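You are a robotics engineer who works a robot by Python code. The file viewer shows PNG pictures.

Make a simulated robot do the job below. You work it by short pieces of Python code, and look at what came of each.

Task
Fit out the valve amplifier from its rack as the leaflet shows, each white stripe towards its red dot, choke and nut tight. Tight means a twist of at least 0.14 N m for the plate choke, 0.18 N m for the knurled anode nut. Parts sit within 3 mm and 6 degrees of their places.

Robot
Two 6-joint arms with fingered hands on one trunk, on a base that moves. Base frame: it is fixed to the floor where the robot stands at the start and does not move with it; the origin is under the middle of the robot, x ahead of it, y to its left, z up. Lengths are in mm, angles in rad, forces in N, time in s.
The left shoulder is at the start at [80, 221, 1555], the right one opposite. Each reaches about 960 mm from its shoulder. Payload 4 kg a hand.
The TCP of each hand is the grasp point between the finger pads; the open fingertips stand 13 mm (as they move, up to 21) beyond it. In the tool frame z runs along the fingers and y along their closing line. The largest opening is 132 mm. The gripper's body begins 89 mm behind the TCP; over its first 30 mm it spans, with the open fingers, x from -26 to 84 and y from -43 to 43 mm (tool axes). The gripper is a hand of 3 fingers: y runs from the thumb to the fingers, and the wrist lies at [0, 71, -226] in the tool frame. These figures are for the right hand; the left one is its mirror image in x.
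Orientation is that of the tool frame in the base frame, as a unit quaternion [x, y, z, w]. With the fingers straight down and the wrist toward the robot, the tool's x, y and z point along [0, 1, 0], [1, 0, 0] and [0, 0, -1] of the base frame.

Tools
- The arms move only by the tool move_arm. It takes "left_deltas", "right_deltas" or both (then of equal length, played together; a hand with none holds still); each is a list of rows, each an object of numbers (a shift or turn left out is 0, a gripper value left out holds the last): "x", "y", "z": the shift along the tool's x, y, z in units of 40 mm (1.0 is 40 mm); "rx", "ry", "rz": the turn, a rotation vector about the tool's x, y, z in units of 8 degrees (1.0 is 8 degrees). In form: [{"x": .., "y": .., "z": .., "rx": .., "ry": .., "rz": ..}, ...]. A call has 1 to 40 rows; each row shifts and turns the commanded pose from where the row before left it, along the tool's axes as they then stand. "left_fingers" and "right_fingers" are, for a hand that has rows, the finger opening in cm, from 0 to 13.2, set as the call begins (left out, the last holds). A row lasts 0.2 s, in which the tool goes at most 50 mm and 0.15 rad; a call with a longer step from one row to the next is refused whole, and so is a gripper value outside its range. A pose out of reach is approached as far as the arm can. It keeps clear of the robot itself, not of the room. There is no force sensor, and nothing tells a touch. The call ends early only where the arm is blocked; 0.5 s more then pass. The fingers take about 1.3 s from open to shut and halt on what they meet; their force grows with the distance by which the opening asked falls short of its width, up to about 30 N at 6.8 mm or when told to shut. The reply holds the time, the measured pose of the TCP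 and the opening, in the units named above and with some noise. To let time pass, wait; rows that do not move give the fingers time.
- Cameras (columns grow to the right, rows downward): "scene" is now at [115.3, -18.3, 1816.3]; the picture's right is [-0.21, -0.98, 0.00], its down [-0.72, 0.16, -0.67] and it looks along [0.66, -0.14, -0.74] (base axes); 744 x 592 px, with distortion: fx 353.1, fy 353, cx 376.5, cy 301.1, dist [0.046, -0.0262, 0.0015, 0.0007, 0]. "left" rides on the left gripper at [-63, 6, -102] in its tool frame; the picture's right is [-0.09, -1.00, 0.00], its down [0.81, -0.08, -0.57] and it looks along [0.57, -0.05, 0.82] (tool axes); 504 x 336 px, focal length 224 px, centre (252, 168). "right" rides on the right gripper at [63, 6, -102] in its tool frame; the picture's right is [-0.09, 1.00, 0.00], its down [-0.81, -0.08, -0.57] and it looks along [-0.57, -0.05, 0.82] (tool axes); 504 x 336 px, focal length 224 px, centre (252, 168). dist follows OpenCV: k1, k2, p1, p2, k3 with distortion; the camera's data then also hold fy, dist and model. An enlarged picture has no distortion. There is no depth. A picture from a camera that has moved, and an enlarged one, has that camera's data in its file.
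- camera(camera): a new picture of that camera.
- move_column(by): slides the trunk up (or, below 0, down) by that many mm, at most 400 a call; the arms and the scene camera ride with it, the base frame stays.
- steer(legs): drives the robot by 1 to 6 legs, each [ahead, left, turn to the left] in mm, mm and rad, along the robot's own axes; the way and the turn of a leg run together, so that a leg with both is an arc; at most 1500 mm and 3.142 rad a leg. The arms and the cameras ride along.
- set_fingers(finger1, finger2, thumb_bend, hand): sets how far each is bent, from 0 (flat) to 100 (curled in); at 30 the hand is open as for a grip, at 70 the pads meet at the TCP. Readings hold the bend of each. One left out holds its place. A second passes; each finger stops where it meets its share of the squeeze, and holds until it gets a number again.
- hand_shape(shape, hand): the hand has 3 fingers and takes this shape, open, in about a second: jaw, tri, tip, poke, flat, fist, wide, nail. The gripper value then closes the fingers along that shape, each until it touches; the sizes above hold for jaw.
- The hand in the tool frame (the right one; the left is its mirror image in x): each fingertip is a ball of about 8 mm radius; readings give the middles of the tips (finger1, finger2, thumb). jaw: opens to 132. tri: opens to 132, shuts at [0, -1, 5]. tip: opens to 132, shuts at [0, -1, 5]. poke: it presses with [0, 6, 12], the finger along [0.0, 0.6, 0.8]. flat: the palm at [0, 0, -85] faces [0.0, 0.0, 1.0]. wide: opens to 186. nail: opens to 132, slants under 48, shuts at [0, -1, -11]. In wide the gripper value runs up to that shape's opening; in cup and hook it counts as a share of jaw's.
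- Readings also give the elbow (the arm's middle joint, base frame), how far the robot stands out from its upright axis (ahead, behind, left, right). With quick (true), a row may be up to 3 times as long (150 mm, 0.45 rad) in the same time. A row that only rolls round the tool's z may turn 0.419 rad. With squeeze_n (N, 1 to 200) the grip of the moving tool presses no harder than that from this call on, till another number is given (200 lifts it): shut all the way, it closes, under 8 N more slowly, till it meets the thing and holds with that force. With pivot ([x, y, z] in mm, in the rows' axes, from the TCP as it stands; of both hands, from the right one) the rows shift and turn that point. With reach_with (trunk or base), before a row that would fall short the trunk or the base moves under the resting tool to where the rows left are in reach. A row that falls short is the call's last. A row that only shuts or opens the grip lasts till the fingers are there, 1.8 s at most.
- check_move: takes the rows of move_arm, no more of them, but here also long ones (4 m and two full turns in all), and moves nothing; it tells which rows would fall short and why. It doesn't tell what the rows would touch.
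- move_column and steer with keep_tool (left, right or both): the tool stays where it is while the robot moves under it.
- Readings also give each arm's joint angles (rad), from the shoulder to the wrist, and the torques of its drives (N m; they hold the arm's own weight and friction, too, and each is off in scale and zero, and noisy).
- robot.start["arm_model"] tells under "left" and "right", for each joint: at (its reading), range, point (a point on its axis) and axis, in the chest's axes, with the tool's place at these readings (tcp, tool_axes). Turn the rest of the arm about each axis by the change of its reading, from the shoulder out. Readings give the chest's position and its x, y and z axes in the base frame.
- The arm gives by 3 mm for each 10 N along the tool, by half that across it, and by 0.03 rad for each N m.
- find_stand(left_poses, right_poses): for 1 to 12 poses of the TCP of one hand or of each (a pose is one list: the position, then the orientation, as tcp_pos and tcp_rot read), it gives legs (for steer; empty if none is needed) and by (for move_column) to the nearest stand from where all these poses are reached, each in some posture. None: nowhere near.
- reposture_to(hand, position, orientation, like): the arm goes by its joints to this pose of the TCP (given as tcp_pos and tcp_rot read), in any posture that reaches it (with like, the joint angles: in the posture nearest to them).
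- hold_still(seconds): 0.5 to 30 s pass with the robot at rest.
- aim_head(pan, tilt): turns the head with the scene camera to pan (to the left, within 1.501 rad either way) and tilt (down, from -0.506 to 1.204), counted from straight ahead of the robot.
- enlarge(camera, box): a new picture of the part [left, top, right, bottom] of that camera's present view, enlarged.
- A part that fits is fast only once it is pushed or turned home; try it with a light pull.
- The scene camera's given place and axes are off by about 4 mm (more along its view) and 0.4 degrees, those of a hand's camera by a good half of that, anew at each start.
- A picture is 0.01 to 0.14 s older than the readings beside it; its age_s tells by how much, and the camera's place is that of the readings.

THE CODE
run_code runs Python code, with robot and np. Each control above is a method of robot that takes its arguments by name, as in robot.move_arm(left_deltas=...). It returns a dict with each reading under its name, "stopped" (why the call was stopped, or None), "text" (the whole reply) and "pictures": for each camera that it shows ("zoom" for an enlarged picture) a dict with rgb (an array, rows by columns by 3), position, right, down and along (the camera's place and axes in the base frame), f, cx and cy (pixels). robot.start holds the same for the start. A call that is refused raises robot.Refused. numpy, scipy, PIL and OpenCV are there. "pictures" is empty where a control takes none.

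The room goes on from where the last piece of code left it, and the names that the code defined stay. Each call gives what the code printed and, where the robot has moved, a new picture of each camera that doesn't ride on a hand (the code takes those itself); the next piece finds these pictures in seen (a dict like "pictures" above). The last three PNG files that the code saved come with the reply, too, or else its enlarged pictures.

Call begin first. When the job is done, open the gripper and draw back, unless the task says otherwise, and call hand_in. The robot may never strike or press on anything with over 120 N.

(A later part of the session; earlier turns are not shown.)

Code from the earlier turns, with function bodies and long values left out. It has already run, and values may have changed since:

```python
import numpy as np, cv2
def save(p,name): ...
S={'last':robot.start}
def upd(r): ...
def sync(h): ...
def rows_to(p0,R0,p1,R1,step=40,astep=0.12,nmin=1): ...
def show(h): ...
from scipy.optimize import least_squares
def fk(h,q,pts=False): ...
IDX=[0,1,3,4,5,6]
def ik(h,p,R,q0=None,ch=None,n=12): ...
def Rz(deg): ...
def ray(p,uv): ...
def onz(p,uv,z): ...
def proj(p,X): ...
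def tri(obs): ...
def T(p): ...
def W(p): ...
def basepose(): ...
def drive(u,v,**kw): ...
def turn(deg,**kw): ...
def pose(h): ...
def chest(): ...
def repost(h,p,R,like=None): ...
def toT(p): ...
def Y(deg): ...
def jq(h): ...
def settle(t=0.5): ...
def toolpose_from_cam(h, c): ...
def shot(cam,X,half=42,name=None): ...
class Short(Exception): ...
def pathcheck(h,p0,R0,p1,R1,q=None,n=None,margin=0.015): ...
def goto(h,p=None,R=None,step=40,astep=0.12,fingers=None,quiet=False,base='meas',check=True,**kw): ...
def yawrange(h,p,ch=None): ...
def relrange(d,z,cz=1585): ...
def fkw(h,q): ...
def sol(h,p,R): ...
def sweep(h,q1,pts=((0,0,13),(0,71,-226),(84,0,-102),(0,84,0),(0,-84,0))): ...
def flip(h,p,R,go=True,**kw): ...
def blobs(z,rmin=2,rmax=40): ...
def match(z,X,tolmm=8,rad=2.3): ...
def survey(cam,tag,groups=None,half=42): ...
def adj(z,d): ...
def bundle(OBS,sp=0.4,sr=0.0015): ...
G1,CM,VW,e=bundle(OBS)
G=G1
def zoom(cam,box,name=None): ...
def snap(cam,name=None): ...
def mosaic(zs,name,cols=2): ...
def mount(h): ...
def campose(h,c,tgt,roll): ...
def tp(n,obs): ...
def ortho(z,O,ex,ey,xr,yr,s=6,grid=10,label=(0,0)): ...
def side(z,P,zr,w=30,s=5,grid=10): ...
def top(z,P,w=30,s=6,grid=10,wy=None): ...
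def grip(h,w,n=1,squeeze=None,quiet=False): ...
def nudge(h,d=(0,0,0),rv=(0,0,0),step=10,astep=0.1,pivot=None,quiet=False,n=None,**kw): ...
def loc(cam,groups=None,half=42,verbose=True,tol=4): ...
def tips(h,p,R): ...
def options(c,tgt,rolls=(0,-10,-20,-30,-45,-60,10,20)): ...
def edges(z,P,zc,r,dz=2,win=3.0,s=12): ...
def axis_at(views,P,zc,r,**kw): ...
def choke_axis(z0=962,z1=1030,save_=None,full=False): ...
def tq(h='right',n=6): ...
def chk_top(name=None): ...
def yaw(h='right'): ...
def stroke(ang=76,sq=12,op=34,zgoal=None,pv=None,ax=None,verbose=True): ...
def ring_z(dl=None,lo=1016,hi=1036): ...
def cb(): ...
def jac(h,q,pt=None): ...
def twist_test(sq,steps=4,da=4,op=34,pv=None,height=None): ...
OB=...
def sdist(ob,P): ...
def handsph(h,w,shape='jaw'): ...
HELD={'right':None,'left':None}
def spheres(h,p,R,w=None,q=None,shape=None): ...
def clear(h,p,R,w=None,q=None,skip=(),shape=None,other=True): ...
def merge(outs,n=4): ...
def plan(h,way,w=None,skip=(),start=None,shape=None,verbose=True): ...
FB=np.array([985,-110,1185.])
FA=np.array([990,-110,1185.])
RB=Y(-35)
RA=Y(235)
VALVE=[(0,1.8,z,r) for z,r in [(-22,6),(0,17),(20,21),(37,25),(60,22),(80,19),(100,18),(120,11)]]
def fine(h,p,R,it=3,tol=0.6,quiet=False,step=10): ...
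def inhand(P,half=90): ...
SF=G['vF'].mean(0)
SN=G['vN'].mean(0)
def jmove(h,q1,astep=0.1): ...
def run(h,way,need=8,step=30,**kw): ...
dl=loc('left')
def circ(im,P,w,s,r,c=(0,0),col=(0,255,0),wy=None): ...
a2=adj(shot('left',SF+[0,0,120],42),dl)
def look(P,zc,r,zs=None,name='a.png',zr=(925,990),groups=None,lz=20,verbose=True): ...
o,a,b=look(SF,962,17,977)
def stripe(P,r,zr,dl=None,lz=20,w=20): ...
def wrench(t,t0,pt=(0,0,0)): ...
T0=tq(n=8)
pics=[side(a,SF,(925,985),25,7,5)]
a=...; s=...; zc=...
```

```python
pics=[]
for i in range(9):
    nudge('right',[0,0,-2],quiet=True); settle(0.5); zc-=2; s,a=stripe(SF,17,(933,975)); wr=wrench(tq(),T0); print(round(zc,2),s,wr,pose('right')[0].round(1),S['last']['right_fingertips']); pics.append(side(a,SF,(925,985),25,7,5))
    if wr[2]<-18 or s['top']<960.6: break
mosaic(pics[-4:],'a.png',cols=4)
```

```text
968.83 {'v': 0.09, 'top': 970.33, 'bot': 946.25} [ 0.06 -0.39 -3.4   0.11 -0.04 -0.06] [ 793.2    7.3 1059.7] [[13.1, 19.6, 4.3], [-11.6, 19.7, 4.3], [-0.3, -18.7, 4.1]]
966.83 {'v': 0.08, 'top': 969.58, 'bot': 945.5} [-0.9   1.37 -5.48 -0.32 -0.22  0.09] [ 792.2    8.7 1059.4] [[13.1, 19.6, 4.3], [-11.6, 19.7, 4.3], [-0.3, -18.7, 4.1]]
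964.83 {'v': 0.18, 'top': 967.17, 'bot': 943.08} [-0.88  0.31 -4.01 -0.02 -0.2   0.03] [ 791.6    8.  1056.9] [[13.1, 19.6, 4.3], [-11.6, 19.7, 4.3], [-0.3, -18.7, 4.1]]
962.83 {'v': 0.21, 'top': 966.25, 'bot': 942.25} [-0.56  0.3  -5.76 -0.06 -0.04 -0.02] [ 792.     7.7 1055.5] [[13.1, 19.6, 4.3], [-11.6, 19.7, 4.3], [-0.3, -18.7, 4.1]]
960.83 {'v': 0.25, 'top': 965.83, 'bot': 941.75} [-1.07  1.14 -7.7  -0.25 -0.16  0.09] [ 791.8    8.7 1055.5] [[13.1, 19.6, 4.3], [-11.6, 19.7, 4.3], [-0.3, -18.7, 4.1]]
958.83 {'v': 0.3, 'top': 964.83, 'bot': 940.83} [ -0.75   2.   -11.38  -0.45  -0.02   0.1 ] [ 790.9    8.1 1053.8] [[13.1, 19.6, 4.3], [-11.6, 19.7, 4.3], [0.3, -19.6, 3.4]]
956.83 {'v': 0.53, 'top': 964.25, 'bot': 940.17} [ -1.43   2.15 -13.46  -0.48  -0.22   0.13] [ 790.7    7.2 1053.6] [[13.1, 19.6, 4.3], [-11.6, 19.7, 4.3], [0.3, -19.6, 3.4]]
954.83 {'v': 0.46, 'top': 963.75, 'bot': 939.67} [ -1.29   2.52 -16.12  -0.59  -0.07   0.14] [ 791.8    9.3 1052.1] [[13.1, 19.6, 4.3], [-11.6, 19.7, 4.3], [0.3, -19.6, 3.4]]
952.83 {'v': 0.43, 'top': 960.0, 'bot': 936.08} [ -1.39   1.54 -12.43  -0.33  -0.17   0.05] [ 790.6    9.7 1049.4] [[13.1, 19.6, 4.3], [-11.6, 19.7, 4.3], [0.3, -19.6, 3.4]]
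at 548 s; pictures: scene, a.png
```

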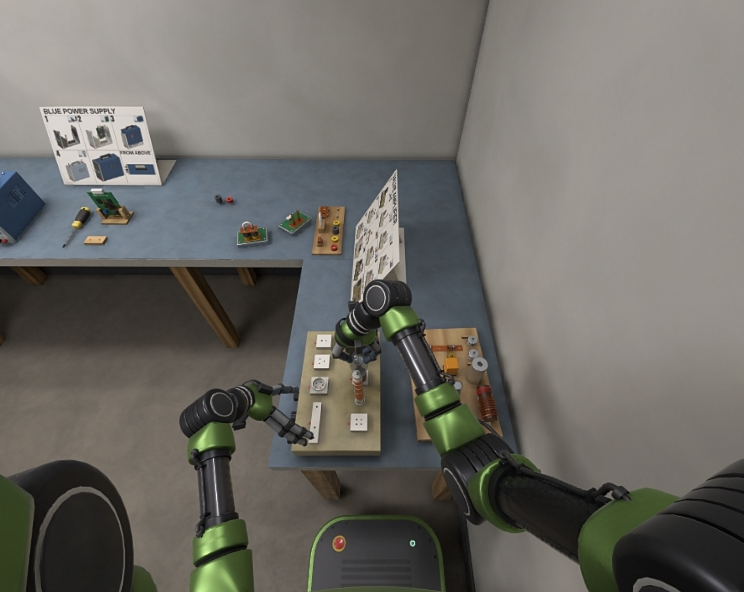

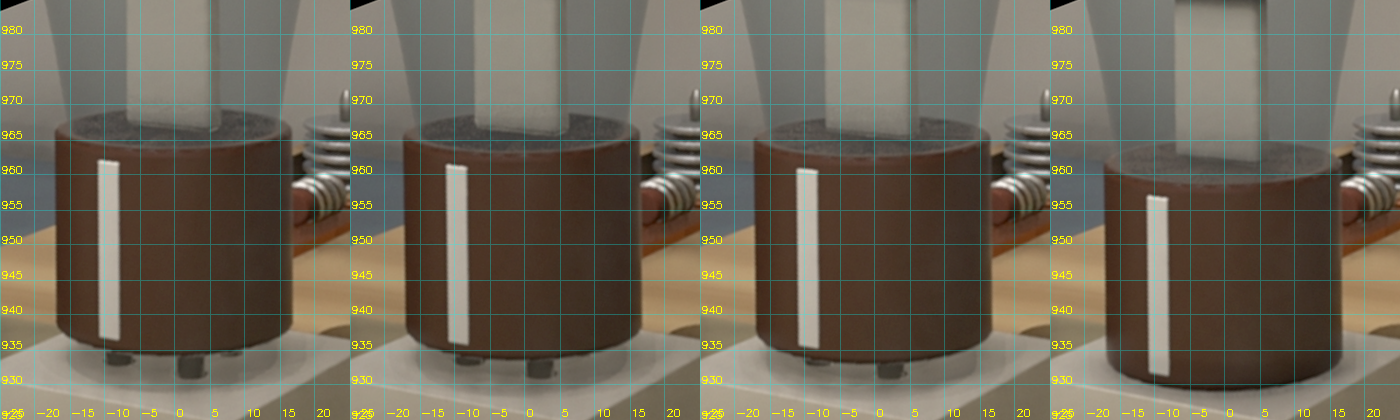

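```python
for dz in (-1.5,4,4,3):
    nudge('right',[0,0,dz],quiet=True,step=2); settle(0.5); zc+=dz; s,a=stripe(SF,17,(933,975)); print(round(zc,2),s,wrench(tq(),T0))
nudge('right',[0,0,-2],quiet=True); grip('right',55); HELD['right']=None
OB['vF']=('cyl',SF[:2],25,934,1060); OB['vFt']=('cyl',SF[:2],5,1060,1078)
nudge('right',[0,0,70],step=12); settle(0.5)
s,a=stripe(SF,17,(933,975)); print(s); dl=loc('left'); a2=adj(shot('left',SF+[0,0,125],42),dl)
mosaic([side(a,SF,(925,985),25,8,5),side(a2,SF,(1030,1090),25,8,5)],'a.png')
```

```text
951.33 {'v': 0.26, 'top': 960.0, 'bot': 936.0} [ -1.84   2.77 -14.12  -0.63  -0.17   0.13]
955.33 {'v': 0.22, 'top': 960.0, 'bot': 936.0} [-1.1   1.51 -8.02 -0.24 -0.12  0.04]
959.33 {'v': 0.19, 'top': 960.0, 'bot': 936.08} [-1.49  0.53  2.26 -0.08 -0.06 -0.06]
962.33 {'v': 0.13, 'top': 960.0, 'bot': 936.08} [-0.76 -0.82  8.25  0.15 -0.05 -0.12]
w 54.8 bend [54.0, 53.0, 53.0] tips [[11.9, 34.5, 4.7], [-11.9, 35.2, 5.7], [1.0, -35.3, 3.9]] None
right t 564.3 pos [ 790.8    6.1 1122.5] z [ 0.001 -0.006 -1.   ] y [ 0.975  0.22  -0.   ] w 54.8 stop None
{'v': 0.24, 'top': 959.92, 'bot': 936.0}
left holes {'coil': 3, 'vN': 4} err [0.11 0.16] d [ 0.4981  0.4363  0.6252 -0.0018 -0.0003 -0.0009]
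at 565 s; pictures: scene, a.png
```

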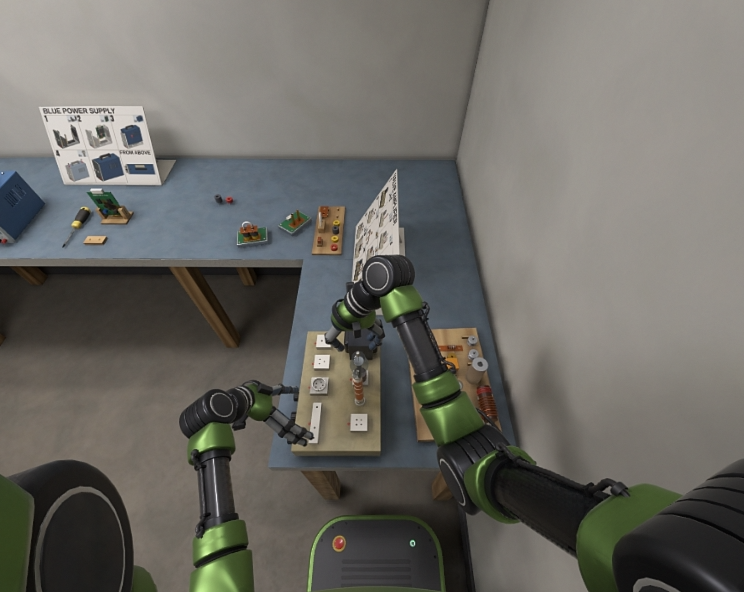

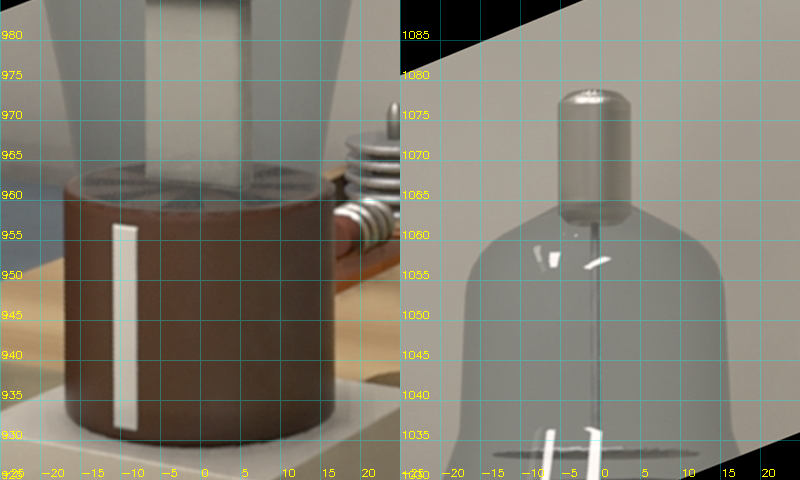

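```python
V2P=np.array([984.6,-89.5]); R=Y(197); pk=np.r_[V2P,0]-R.apply([0,2.8,0])
run('right',[([850,0,1150],Y(0)),(FB,RB),('j',FA,RA),(pk+[0,0,1110],Y(220)),(pk+[0,0,1050],R,15)]); fine('right',pk+[0,0,1050],R)
VT=np.r_[V2P,1028]
a=shot('right',VT-[0,0,10],70); dl=loc('left'); b=adj(shot('left',VT-[0,0,20],42),dl); c=snap('right')
mosaic([top(a,VT,25,10,5),side(b,VT,(985,1035),25,10,5),c],'a.png',cols=3)
```

```text
[ 850.    0. 1150.] [-0.32  0.23  0.    1.89  0.68 -1.8   2.16] [('vFt', 'thumb', 43), ('chokestud', 'thumb', 49), ('choke', 'thumb', 52), ('vF', 'thumb', 55)]
  [ 985. -110. 1185.] [-0.05 -0.15  0.    2.45  0.54 -1.79  2.5 ] [('chokestud', 'thumb', 63), ('vFt', 'thumb', 67), ('choke', 'thumb', 69), ('vF', 'thumb', 80)]
  [ 990. -110. 1185.] [-0.41 -0.13  0.    2.44 -0.61 -1.85 -2.42] [('wall', 'forearm', 80), ('chokestud', 'finger', 138), ('choke', 'finger', 144), ('valve2t', 'thumb', 144)]
  [ 987.  -89. 1110.] [-0.42 -0.14  0.    2.2  -0.68 -1.78 -2.09] [('valve2t', 'finger', 74), ('wall', 'forearm', 78), ('valve2', 'finger', 86), ('drv', 'thumb', 139)]
  [ 987.  -89. 1050.] [-0.42 -0.11  0.    1.99 -0.73 -1.89 -1.67] [('valve2t', 'finger', 26), ('valve2', 'finger', 27), ('wall', 'forearm', 79), ('cap', 'thumb', 79)]
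right t 582.1 pos [ 988.5  -86.9 1048.8] z [-0.002 -0.003 -1.   ] y [-0.956 -0.294  0.003] w 54.8 stop None
right t 585.4 pos [ 986.1  -87.7 1051.4] z [-0.001  0.005 -1.   ] y [-0.956 -0.294 -0.   ] w 54.8 stop None
left holes {'coil': 3, 'vN': 4} err [0.1  0.13] d [ 0.5393  0.3777  0.6105 -0.0017 -0.0003 -0.0008]
at 585 s; pictures: scene, a.png
```

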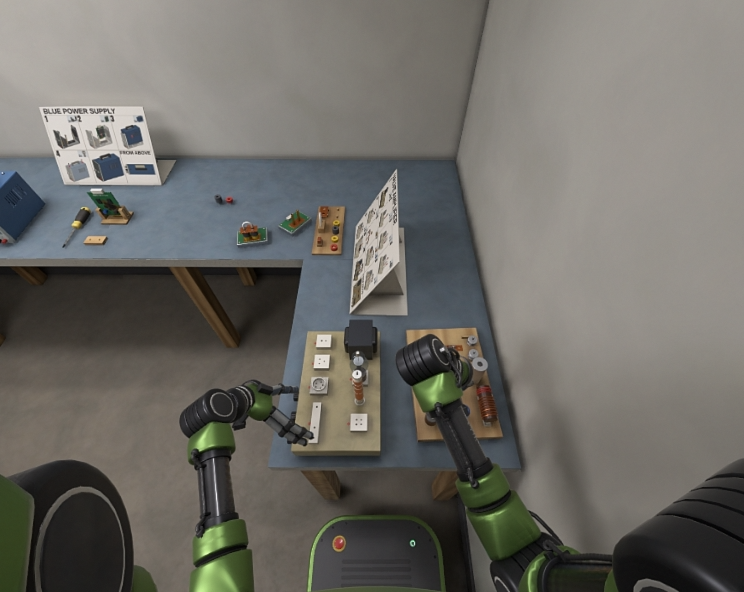

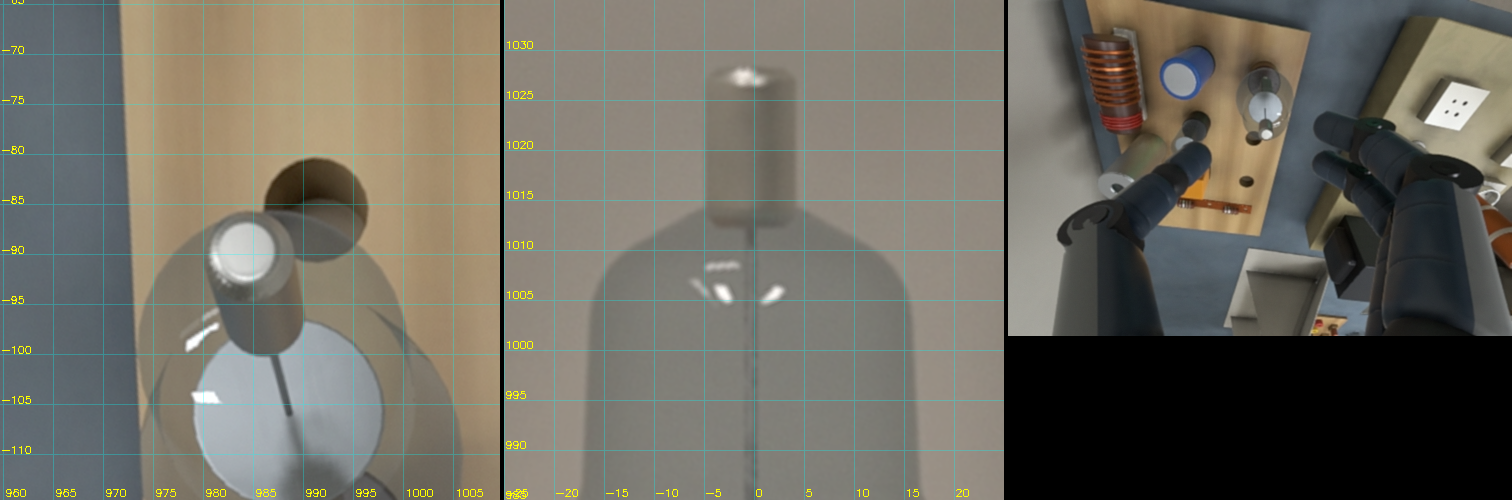

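```python
V2P=np.array([984.4,-89.4]); pk=np.r_[V2P,0]-R.apply([0,2.8,0])
fine('right',pk+[0,0,1000],R); h0=inhand([0,2,5])
grip('right',0,squeeze=14); settle(0.5); HELD['right']=VALVE; h1=inhand([0,2,5])
nudge('right',[0,0,8],step=2,quiet=True); nudge('right',[0,0,24],step=4); settle(0.5); h2=inhand([0,2,5])
d=adj(shot('left',np.r_[V2P,920],42),dl)
mosaic([h0,h1,h2,side(d,np.r_[V2P,0],(880,945),35,5,5)],'a.png',cols=2)
```

```text
right t 589.3 pos [988.2 -90.2 998.5] z [ 0.002  0.003 -1.   ] y [-0.956 -0.294 -0.003] w 54.8 stop None
w 24.8 bend [63.0, 63.0, 62.0] tips [[11.9, 18.6, 5.6], [-12.0, 20.5, 4.9], [0.6, -21.4, 3.3]] None
right t 594.8 pos [ 987.4  -87.6 1031.1] z [ 0.002  0.003 -1.   ] y [-0.956 -0.294 -0.003] w 25.0 stop None
at 595 s; pictures: scene, a.png
```

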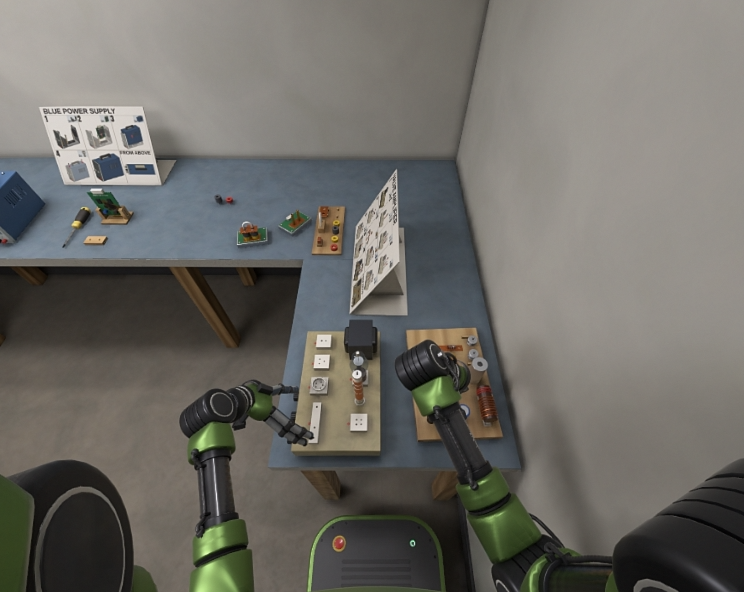

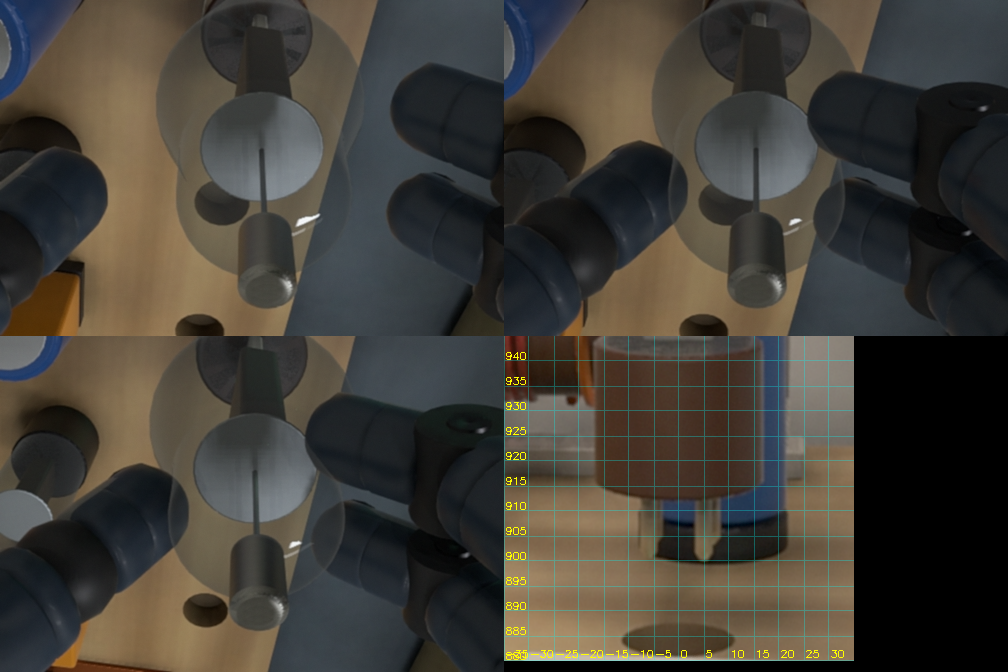

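```python
ANCH={}
def withpose(z,c):
    q=dict(z)
    for k in ['position','right','down','along']: q[k]=c[k]
    return q
def anchor(cam,fresh=False,groups=None,verbose=True,tol=4):
    Wd,Hd=(744,592) if cam=='scene' else (504,336)
    c=snap(cam); c={k:v for k,v in c.items() if k!='rgb'}
    if not fresh and cam in ANCH and cam!='scene': c=withpose(c,ANCH[cam]); sp,sr=0.25,0.0006
    else: sp,sr=0.7,0.002
    items=[]; ob=[]
    for k in (groups or [g for g in G if g not in FILLED]):
        if k=='coil': items+= [(k,[0]),(k,[1,2])]
        else: items.append((k,list(range(len(G[k])))))
    for k,idx in items:
        X=G[k][idx]; m=X.mean(0)
        if (m-c['position'])@c['along']<30: continue
        uv=proj(c,m)
        if not(5<uv[0]<Wd-5 and 5<uv[1]<Hd-5): continue
        z=withpose(shot(cam,m,42 if cam!='scene' else 62),c)
        for i,b in match(z,X,tolmm=tol).items(): ob.append((z,X[i],b[:2],k))
    def f(d): return np.r_[np.concatenate([(proj(adj(z,d),X)-uv)/0.4 for z,X,uv,k in ob]) if ob else [],d[:3]/sp,d[3:]/sr]
    s=least_squares(f,np.zeros(6),loss='soft_l1',x_scale=[1,1,1,.003,.003,.003])
    e=[np.linalg.norm(proj(adj(z,s.x),X)-uv) for z,X,uv,k in ob]
    if verbose: print(cam,'holes',{k:sum(o[3]==k for o in ob) for k in G if any(o[3]==k for o in ob)},'err',np.round(np.percentile(e,[50,100]),2) if e else None,'d',s.x.round(4))
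    ANCH[cam]=adj(c,s.x); return ANCH[cam]
def ashot(cam,X,half=None): return withpose(shot(cam,X,half or (62 if cam=='scene' else 42)),ANCH[cam])
FILLED={'vF'}
anchor('left',True)
for k in ['valve2','valve2t']: OB.pop(k)
RP=Y(15); pl=SN*[1,1,0]-RP.apply([0,2.5,0])
run('right',[(pk+[0,0,1110],Y(215)),(FA,RA),('j',FB,RB),([900,-110,1120],Y(-5)),([870,-115,1088],Y(10)),(pl+[0,0,1085],RP)],step=25)
fine('right',pl+[0,0,1072],RP); h3=inhand([0,2,5])
def look(P,zc,r,zs=None,name='a.png',zr=(925,990),lz=20,verbose=True,win=2):
    anchor('left',verbose=False); anchor('scene',verbose=False)
    a=ashot('left',P+[0,0,lz]); b=ashot('scene',P+[0,0,50])
    c1,w1,e1=edges(a,P,zc,r,win=win); c2,w2,e2=edges(b,P,zs or zc,r,win=win)
    o=np.linalg.solve(np.array([e1[:2],e2[:2]]),[c1,c2])
    if verbose: print('lat',round(c1,2),round(c2,2),'w',round(w1,2),round(w2,2),'off',o.round(2),'axes',e1.round(2),e2.round(2))
    if name: mosaic([side(a,P,zr,25,9,5),top(b,np.r_[P[:2],zs or zc],30,9,5)],name)
    return o,a,b
o,a,b=look(SN,975,17,970,win=3)
a2=ashot('left',SN+[0,0,115]); mosaic([side(a2,SN,(1025,1075),25,10,5),top(b,np.r_[SN[:2],1055],25,10,5)],'b.png')
```

```text
left holes {'coil': 3, 'vN': 4} err [0.09 0.22] d [ 0.475   0.4281  0.6217 -0.0017 -0.0003 -0.001 ]
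  [ 987.  -89. 1110.] [-0.42 -0.13  0.    2.18 -0.71 -1.83 -2.03] [('rack', 'held', 29), ('cap', 'held', 33), ('drv', 'held', 61), ('table', 'held', 62)]
  [ 990. -110. 1185.] [-0.41 -0.13  0.    2.44 -0.61 -1.84 -2.42] [('cap', 'held', 56), ('wall', 'forearm', 79), ('drv', 'held', 81), ('rack', 'held', 108)]
  [ 985. -110. 1185.] [-0.05 -0.15  0.    2.45  0.55 -1.79  2.5 ] [('vF', 'held', 60), ('vFt', 'held', 64), ('choke', 'held', 66), ('chokestud', 'held', 73)]
  [ 900. -110. 1120.] [-0.28 -0.12  0.    2.21  0.66 -1.75  2.18] [('wall', 'forearm', 82), ('chassis', 'held', 86), ('choke', 'thumb', 87), ('chokestud', 'thumb', 87)]
  [ 870. -115. 1088.] [-0.36 -0.09  0.    2.08  0.7  -1.77  1.99] [('chassis', 'held', 43), ('socks2', 'held', 54), ('choke', 'thumb', 64), ('chokestud', 'thumb', 69)]
  [ 792. -112. 1085.] [-0.55  0.02  0.    1.95  0.67 -1.7   2.05] [('socks2', 'held', 20), ('choke', 'held', 24), ('chokestud', 'finger', 35), ('chassis', 'held', 36)]
right t 613.1 pos [ 789.2 -113.5 1084.8] z [ 0.005  0.004 -1.   ] y [0.967 0.253 0.006] w 25.1 stop None
right t 616.9 pos [ 792.5 -114.4 1071. ] z [-0.002 -0.003 -1.   ] y [ 0.965  0.263 -0.003] w 25.1 stop None
lat 3.06 -0.39 w 34.08 34.33 off [ 0.1  -3.07] axes [ 0.12 -0.99  0.  ] [0.99 0.16 0.  ]
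at 617 s; pictures: scene, a.png, b.png
```

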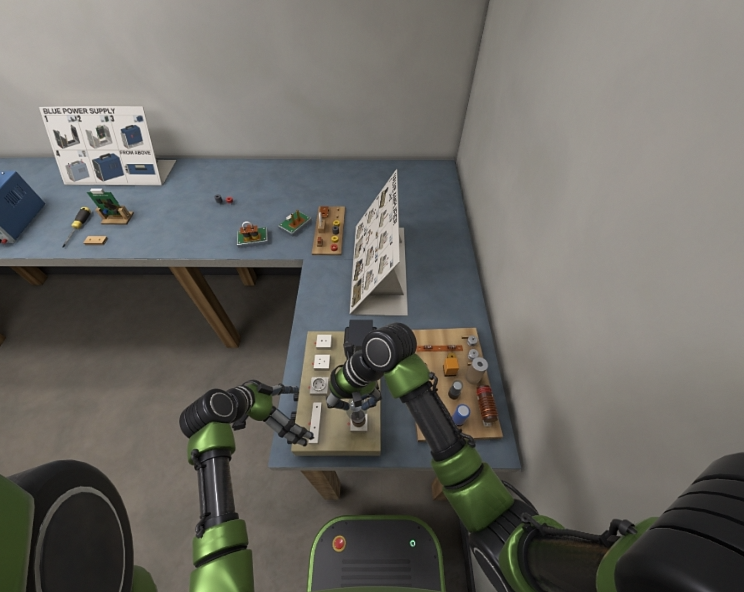

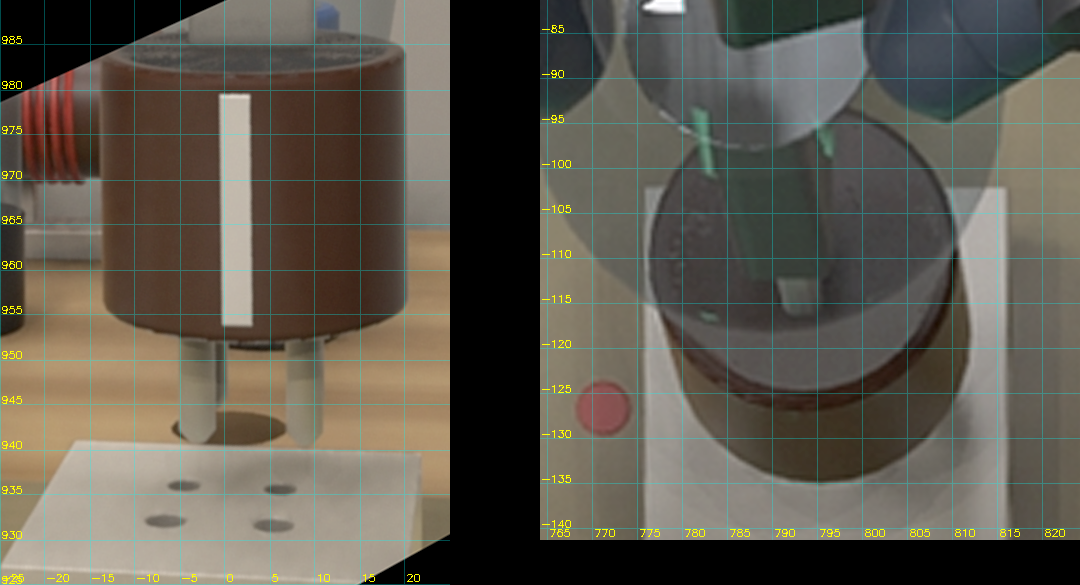

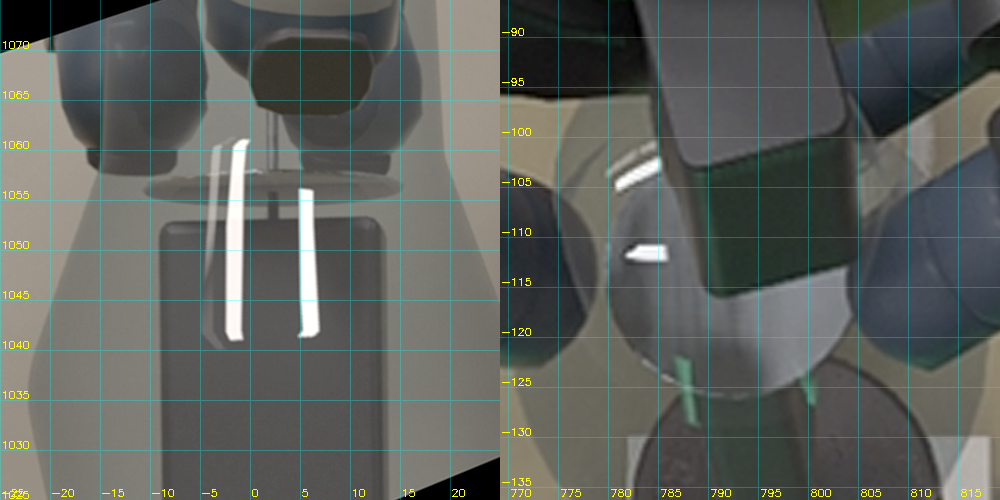

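```python
nudge('right',[-0.5,3.36,-3],[0.52,0.77,0],pivot=[0,2.5,129],n=2); settle(1.0)
o,a,b=look(SN,970,17,967,win=2)
nudge('right',np.r_[-o*0.9,-3.5]); settle(1.0)
o,a,b=look(SN,966,17,963,win=2)
a2=ashot('left',SN+[0,0,115]); mosaic([side(a2,SN,(1025,1075),25,10,5),top(b,np.r_[SN[:2],1049],25,10,5)],'b.png')
```

```text
right t 617.8 pos [ 793.  -112.8 1069.1] z [-0.012  0.007 -1.   ] y [ 0.966  0.259 -0.01 ] w 25.1 stop None
lat 0.78 0.13 w 33.55 33.8 off [ 0.25 -0.75] axes [ 0.12 -0.99  0.  ] [0.99 0.16 0.  ]
right t 619.4 pos [ 794.2 -111.8 1064.7] z [-0.012  0.007 -1.   ] y [ 0.965  0.26  -0.01 ] w 25.1 stop None
lat -0.36 0.95 w 33.49 33.68 off [0.89 0.47] axes [ 0.12 -0.99  0.  ] [0.99 0.16 0.  ]
at 620 s; pictures: scene, a.png, b.png
```

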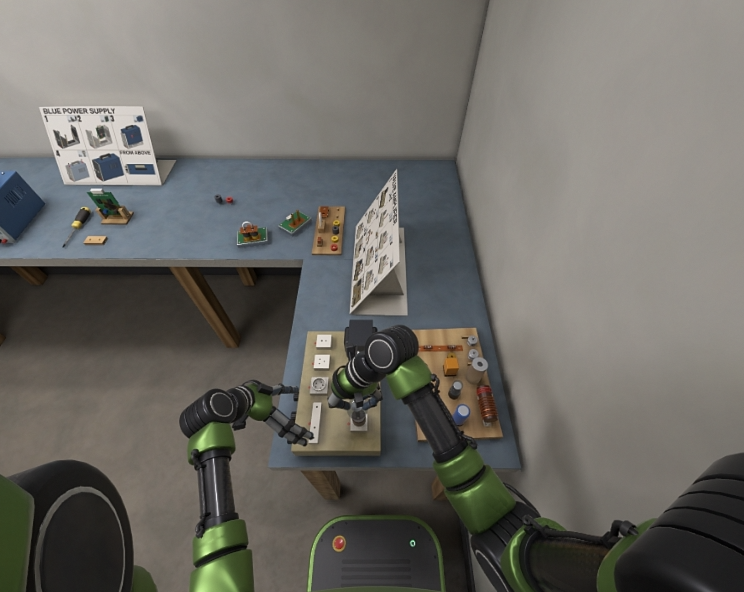

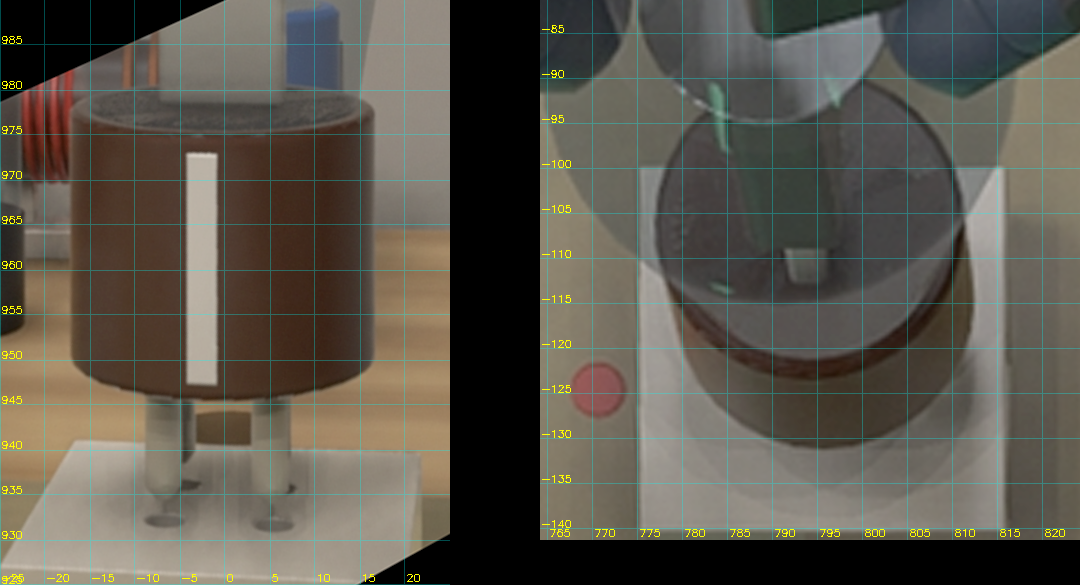

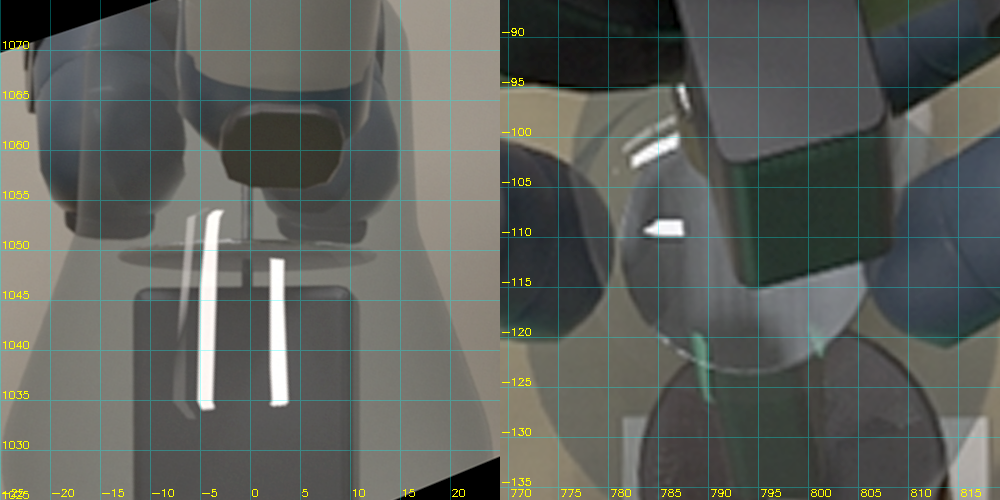

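```python
def stripe(P,r,zr,lz=20,w=6):
    anchor('left',verbose=False); a=ashot('left',P+[0,0,lz])
    im=ortho(a,[P[0]-r,P[1],0],[0,-1,0],[0,0,1],(-w,w),zr,12,0).astype(float).min(2)
    m=(im>(im.max()+np.median(im))/2).astype(np.uint8); n,lab,st,cen=cv2.connectedComponentsWithStats(m); i=1+st[1:,3].argmax()
    x,y,w_,h_,_=st[i]; return dict(v=round(float(-(cen[i][0]+.5)/12+w),2),top=round(float(zr[1]-y/12),2),bot=round(float(zr[1]-(y+h_)/12),2)),a
nudge('right',[-0.8,-0.4,-0.6]); settle(1.0); o,a,b=look(SN,965,17,962,win=2,name=None)
if np.linalg.norm(o)>0.6:
    nudge('right',np.r_[-o*0.7,0]); settle(1.0); o,a,b=look(SN,965,17,962,win=2,name=None)
s,a=stripe(SN,17,(935,980)); T0=tq(n=8); print(s)
pics=[side(a,SN,(925,985),25,7,5)]; zc=s['top']
for i in range(3):
    nudge('right',[0,0,-1.5],quiet=True); settle(0.5); zc-=1.5; s,a=stripe(SN,17,(935,980)); print(round(zc,2),s,wrench(tq(),T0)); pics.append(side(a,SN,(925,985),25,7,5))
    if s['top']-zc>1.5: break
mosaic(pics,'a.png',cols=4)
```

```text
right t 621.0 pos [ 792.4 -109.9 1064.1] z [-0.014  0.008 -1.   ] y [ 0.966  0.259 -0.011] w 25.1 stop None
lat -0.63 -0.61 w 33.68 33.66 off [-0.71  0.55] axes [ 0.12 -0.99  0.  ] [0.99 0.16 0.  ]
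right t 622.5 pos [ 791.9 -111.6 1064.9] z [-0.015  0.009 -1.   ] y [ 0.966  0.259 -0.012] w 25.1 stop None
lat 0.37 -0.33 w 33.64 33.6 off [-0.27 -0.4 ] axes [ 0.12 -0.99  0.  ] [0.99 0.16 0.  ]
{'v': -0.3, 'top': 975.25, 'bot': 951.25}
973.75 {'v': 0.27, 'top': 973.75, 'bot': 949.58} [ 0.53 -0.78  0.52  0.19  0.11 -0.04]
972.25 {'v': 0.14, 'top': 972.33, 'bot': 948.17} [ 0.6  -1.64  0.98  0.38  0.16 -0.11]
970.75 {'v': 0.07, 'top': 971.08, 'bot': 947.08} [-0.56  0.12 -1.39  0.    0.02  0.03]
at 635 s; pictures: scene, a.png
```

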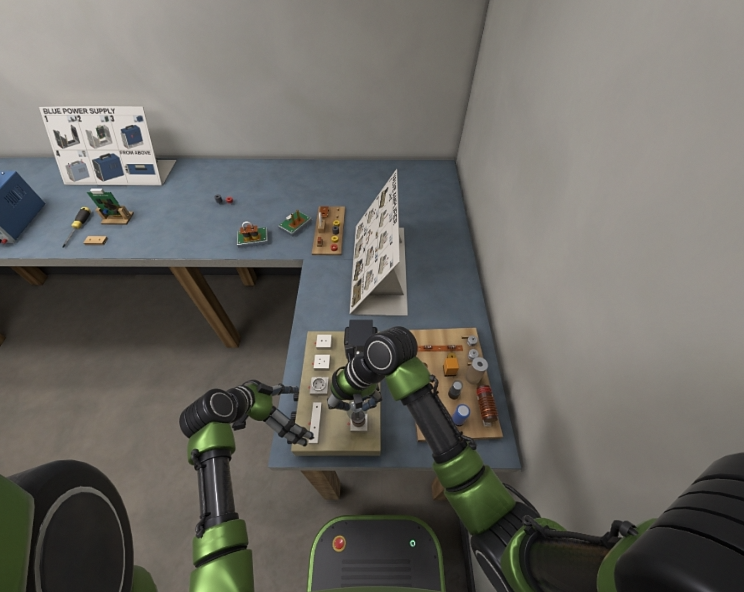

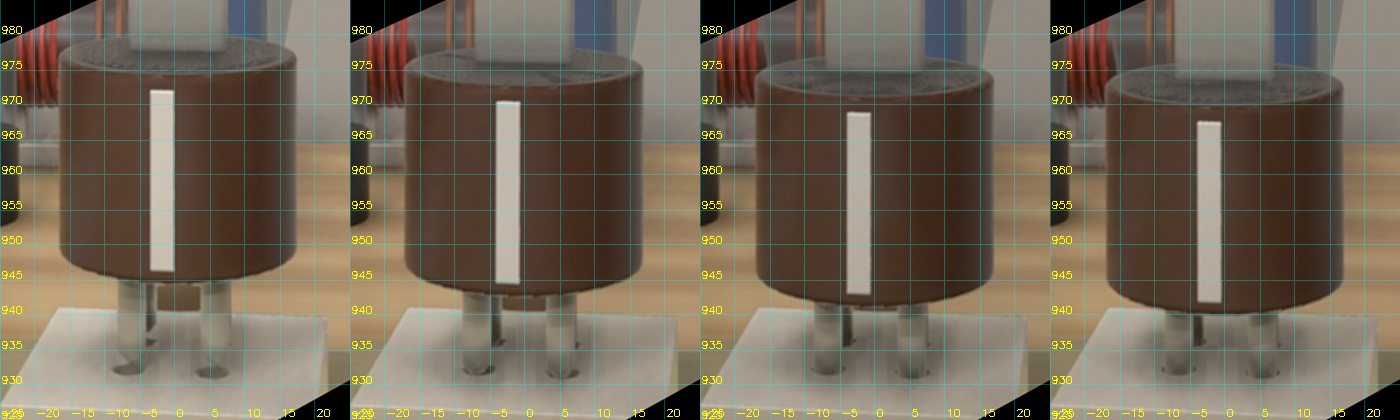

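```python
FILLED.add('vN')
def push(meas,goal,zc,T0,nmax=12,dz=2,fmax=24):
    for i in range(nmax):
        nudge('right',[0,0,-dz],quiet=True); settle(0.5); zc-=dz; s,a=meas(); wr=wrench(tq(),T0); print(round(zc,2),s,wr,pose('right')[0].round(1))
        if wr[2]<-fmax or s['top']<goal: break
    return zc,s,a
meas=lambda: stripe(SN,17,(933,975))
zc,s,a=push(meas,960.4,zc,T0)
mosaic([side(a,SN,(925,985),25,7,5)],'a.png')
```

```text
968.75 {'v': 0.15, 'top': 970.25, 'bot': 946.17} [-0.06 -0.47 -3.06  0.11  0.11 -0.06] [ 791.  -111.7 1059.2]
966.75 {'v': 0.24, 'top': 968.83, 'bot': 944.83} [-0.49 -0.41 -5.08  0.11  0.05 -0.02] [ 792.5 -110.3 1057.6]
964.75 {'v': 0.07, 'top': 966.58, 'bot': 942.5} [-1.14  0.53 -3.66 -0.08 -0.13  0.06] [ 791.5 -111.4 1054.6]
962.75 {'v': 0.12, 'top': 965.92, 'bot': 941.83} [-1.16 -0.97 -5.71  0.18 -0.16 -0.05] [ 791.6 -111.5 1054.2]
960.75 {'v': 0.19, 'top': 965.0, 'bot': 941.0} [-0.81 -0.89 -9.36  0.14 -0.   -0.03] [ 792.2 -111.3 1053.9]
958.75 {'v': 0.11, 'top': 964.5, 'bot': 940.5} [  0.05   0.12 -10.75  -0.1    0.1    0.05] [ 792.  -110.9 1052.5]
956.75 {'v': 0.13, 'top': 964.0, 'bot': 940.0} [ -0.99   1.43 -14.35  -0.33  -0.1    0.13] [ 790.4 -110.5 1051.5]
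954.75 {'v': 0.21, 'top': 960.17, 'bot': 936.33} [ -0.2    0.53 -11.24  -0.12   0.1    0.06] [ 790.6 -111.3 1048.1]
at 658 s; pictures: scene, a.png
```

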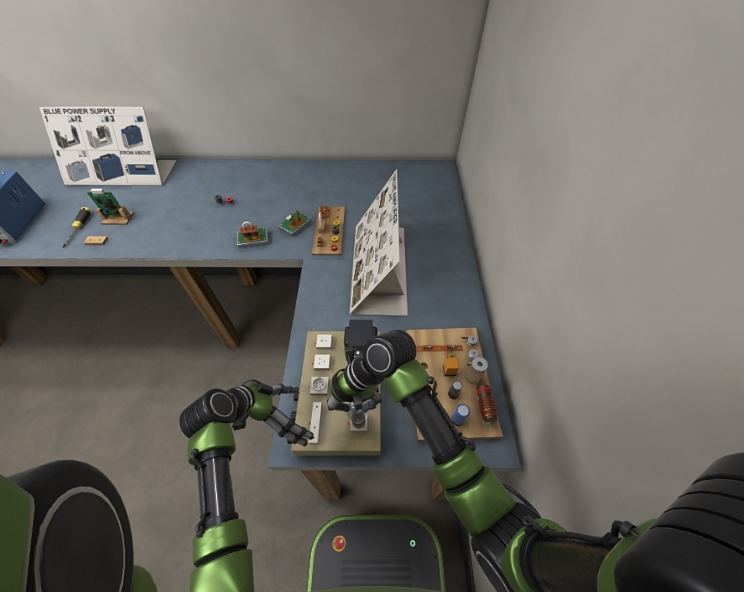

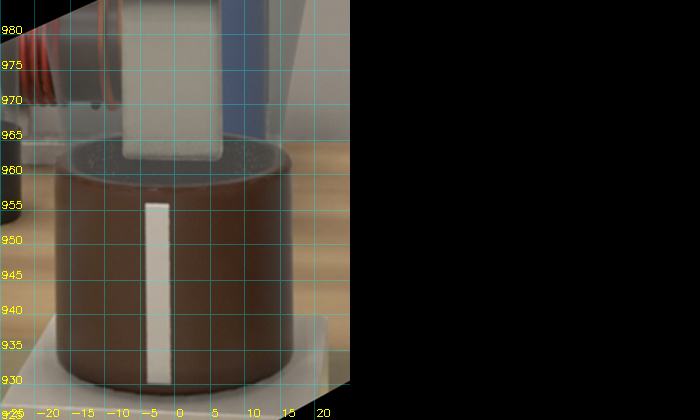

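```python
def confirm(meas,zc,T0,seq=(-2,4,4,2)):
    for dz in seq:
        nudge('right',[0,0,dz],quiet=True,step=2); settle(0.5); zc+=dz; s,a=meas(); print(round(zc,2),s,wrench(tq(),T0))
    return zc,s,a
zc,s,a=confirm(meas,zc,T0)
nudge('right',[0,0,-2],quiet=True); grip('right',55); HELD['right']=None
OB['vN']=('cyl',SN[:2],25,934,1060); OB['vNt']=('cyl',SN[:2],5,1060,1078)
nudge('right',[0,0,75],step=12); settle(0.5)
s,a=meas(); print(s); anchor('scene')
a2=ashot('left',SN+[0,0,125]); SA=ashot('scene',[1100,110,890],62)
mosaic([side(a,SN,(925,985),25,8,5),side(a2,SN,(1030,1090),25,8,5)],'a.png'); save(SA,'b.png')
```

```text
952.75 {'v': 0.22, 'top': 959.83, 'bot': 935.92} [ -1.15   1.17 -14.47  -0.19  -0.05   0.12]
956.75 {'v': 0.05, 'top': 959.92, 'bot': 936.08} [-1.1  -0.55 -7.59  0.05 -0.07 -0.01]
960.75 {'v': 0.07, 'top': 960.17, 'bot': 936.17} [-1.02 -0.76  0.28  0.12  0.13 -0.07]
962.75 {'v': 0.09, 'top': 960.0, 'bot': 936.08} [ 0.57 -1.79  5.4   0.45  0.37 -0.19]
w 54.7 bend [54.0, 54.0, 53.0] tips [[11.8, 34.4, 4.3], [-11.7, 34.5, 4.3], [0.2, -36.2, 4.2]] None
right t 673.6 pos [ 794.2 -110.8 1123.7] z [-0.015  0.009 -1.   ] y [ 0.966  0.259 -0.012] w 54.2 stop None
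{'v': 0.15, 'top': 960.0, 'bot': 936.08}
scene holes {'cap': 2, 'relay': 3, 'drv': 2, 'coil': 1} err [0.15 0.3 ] d [ 0.0524  0.0291 -0.1874  0.0003 -0.0001 -0.0006]
at 674 s; pictures: scene, a.png, b.png
```

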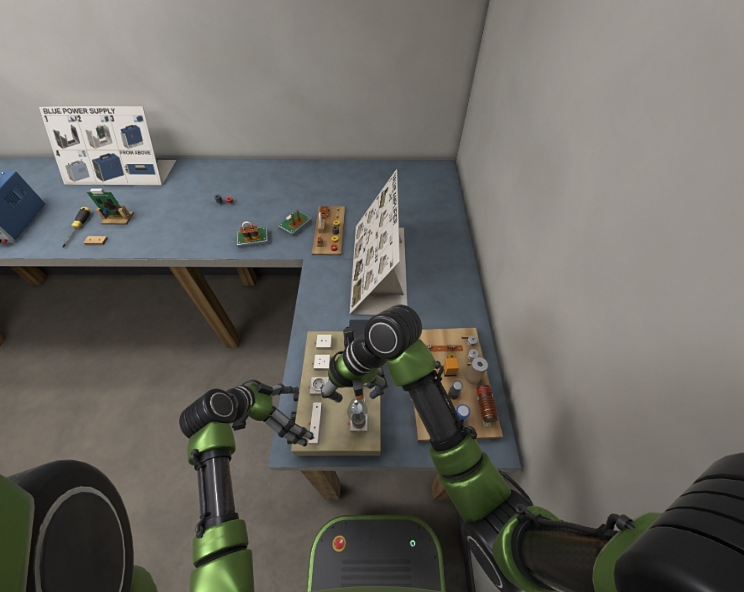

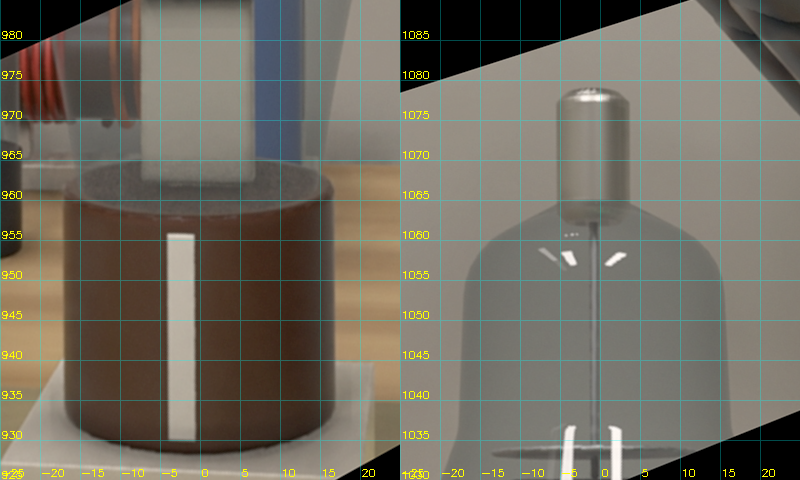

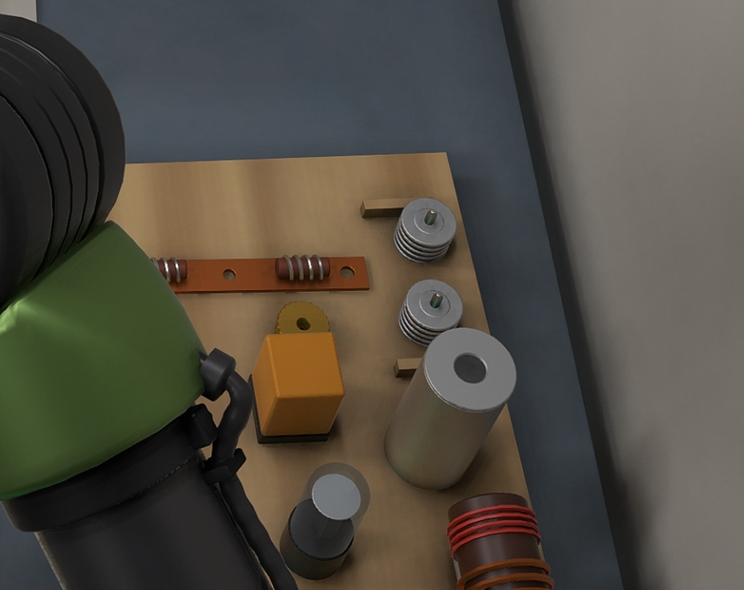

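```python
print(onz(SA,(497,0),850),onz(SA,(622,589),850),onz(SA,(510,0),850),onz(SA,(447,153),884),onz(SA,(548,560),884))
sc=toT(seen['scene']); sc=adj(sc,CM['scene']); print('corner line',[onz(sc,uv,850).round() for uv in [(457,160),(521,468)]])
options([560,-130,1125],[794,-51,1075],(-10,-20,-30))
```

```text
[1207.3101715   321.99402145  850.        ] [1206.91929075  -24.56363     850.        ] [1214.77901369  322.02814975  850.        ] [1151.02984152  198.34946767  884.        ] [1162.63455505  -23.27699783  884.        ]
corner line [array([1221., 1160.,  850.]), array([1207., -198.,  850.])]
-10 [ 670.  -94. 1095.] tips [[703.0, -160.0, 1107.0], [687.0, -167.0, 1091.0], [651.0, -22.0, 1084.0]] [ 0.34 -0.38  0.    2.18  0.65 -1.16 -2.92] ok
-20 [ 671.  -95. 1095.] tips [[705.0, -157.0, 1120.0], [690.0, -167.0, 1104.0], [650.0, -26.0, 1072.0]] [ 0.33 -0.31  0.    2.15  0.59 -1.31 -2.76] ok
-30 [ 671.  -96. 1095.] tips [[706.0, -152.0, 1132.0], [692.0, -165.0, 1117.0], [650.0, -33.0, 1060.0]] [ 0.33 -0.24  0.    2.1   0.55 -1.45 -2.63] ok
at 674 s; pictures: none, as the robot has not moved
```

```python
OB['wall']=('box',[1208,-2000,0],[1400,2000,3000])
OBSP2=campose('left',[560,-130,1135],[794,-51,1070],-20)
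run('left',[(pose('left')[0]+[0,0,50],pose('left')[1]),OBSP2],need=5)
grip('right',42)
run('right',[([850,-110,1150],Y(-5)),(FB,RB),('j',FA,RA),([1020,0,1170],Y(225))])
r=upd(robot.move_column(by=-100)); show('right'); show('left'); print(chest()[0])
AC1=np.array([1129.5,145.6]); R=Y(183); pk=np.r_[AC1,0]-R.apply([0,2.5,0])
plan('right',[([1080,100,1020],Y(195)),(pk+[0,0,960],R),(pk+[0,0,900],R)],skip=('ac1',))
```

```text
[ 651. -104. 1031.] [ 0.36 -0.32  0.    2.    0.54 -1.22 -2.85] [('ring', 'thumb', 38), ('socks', 'thumb', 38), ('chassis', 'thumb', 41), ('knobs', 'thumb', 57)]
  [ 669.  -95. 1098.] [ 0.3  -0.3   0.    2.18  0.51 -1.33 -2.73] [('other', 'finger/thumb', 42), ('ring', 'thumb', 73), ('vN', 'finger', 81), ('socks', 'thumb', 81)]
left t 676.1 pos [ 668.8  -94.8 1098.9] z [ 0.682  0.034 -0.731] y [ 0.331 -0.906  0.266] w 131.9 stop None
w 41.4 bend [57.0, 57.0, 57.0] tips [[12.4, 29.2, 5.5], [-12.3, 29.3, 5.1], [0.4, -29.8, 3.1]] None
  [ 850. -110. 1150.] [-0.43 -0.03  0.    2.22  0.6  -1.75  2.34] [('vNt', 'thumb', 40), ('chokestud', 'finger', 50), ('choke', 'finger', 51), ('vN', 'thumb', 56)]
  [ 985. -110. 1185.] [-0.05 -0.14  0.    2.45  0.55 -1.8   2.51] [('vNt', 'thumb', 70), ('chokestud', 'thumb', 73), ('choke', 'thumb', 77), ('vN', 'thumb', 81)]
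  [ 990. -110. 1185.] [-0.41 -0.13  0.    2.44 -0.61 -1.85 -2.42] [('wall', 'forearm', 84), ('chokestud', 'finger', 140), ('choke', 'finger', 146), ('vNt', 'finger', 154)]
  [1020.    0. 1170.] [-0.23  0.11  0.    2.12 -0.59 -1.78 -2.38] [('wall', 'forearm', 88), ('vN', 'finger', 180), ('chokestud', 'finger', 185), ('choke', 'finger', 185)]
right t 693.5 pos [1018.5   -1.  1170.4] z [-0.003  0.003 -1.   ] y [-0.709 -0.706  0.   ] w 41.8 stop None
right t 695.1 pos [1019.    -0.3 1070.3] z [-0.005  0.006 -1.   ] y [-0.709 -0.706 -0.001] w 41.8 stop None
left t 695.1 pos [ 669.5  -93.8 1001.2] z [ 0.682  0.033 -0.73 ] y [ 0.33  -0.905  0.268] w 131.9 stop None
[ 838.99333389 -487.65724202 1484.5       ]
  [1080.  100. 1020.] [-0.09  0.35  0.    1.62 -0.7  -1.77 -1.96] [('can', 'thumb', 57), ('wall', 'thumb', 63), ('relay', 'finger', 71), ('drv', 'finger', 73)]
  [1132.  146.  960.] [ 0.01  0.49  0.    1.23 -0.7  -1.65 -1.71] [('wall', 'thumb', 10), ('ac2', 'finger', 41), ('strap', 'finger', 49), ('relay', 'finger', 54)]
  [1132.  146.  900.] [ 0.01  0.5   0.    1.04 -0.7  -1.51 -1.59] [('strap', 'finger', -6), ('rack', 'finger', 2), ('wall', 'thumb', 10), ('ac2', 'finger', 17)]
at 695 s; pictures: scene
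```

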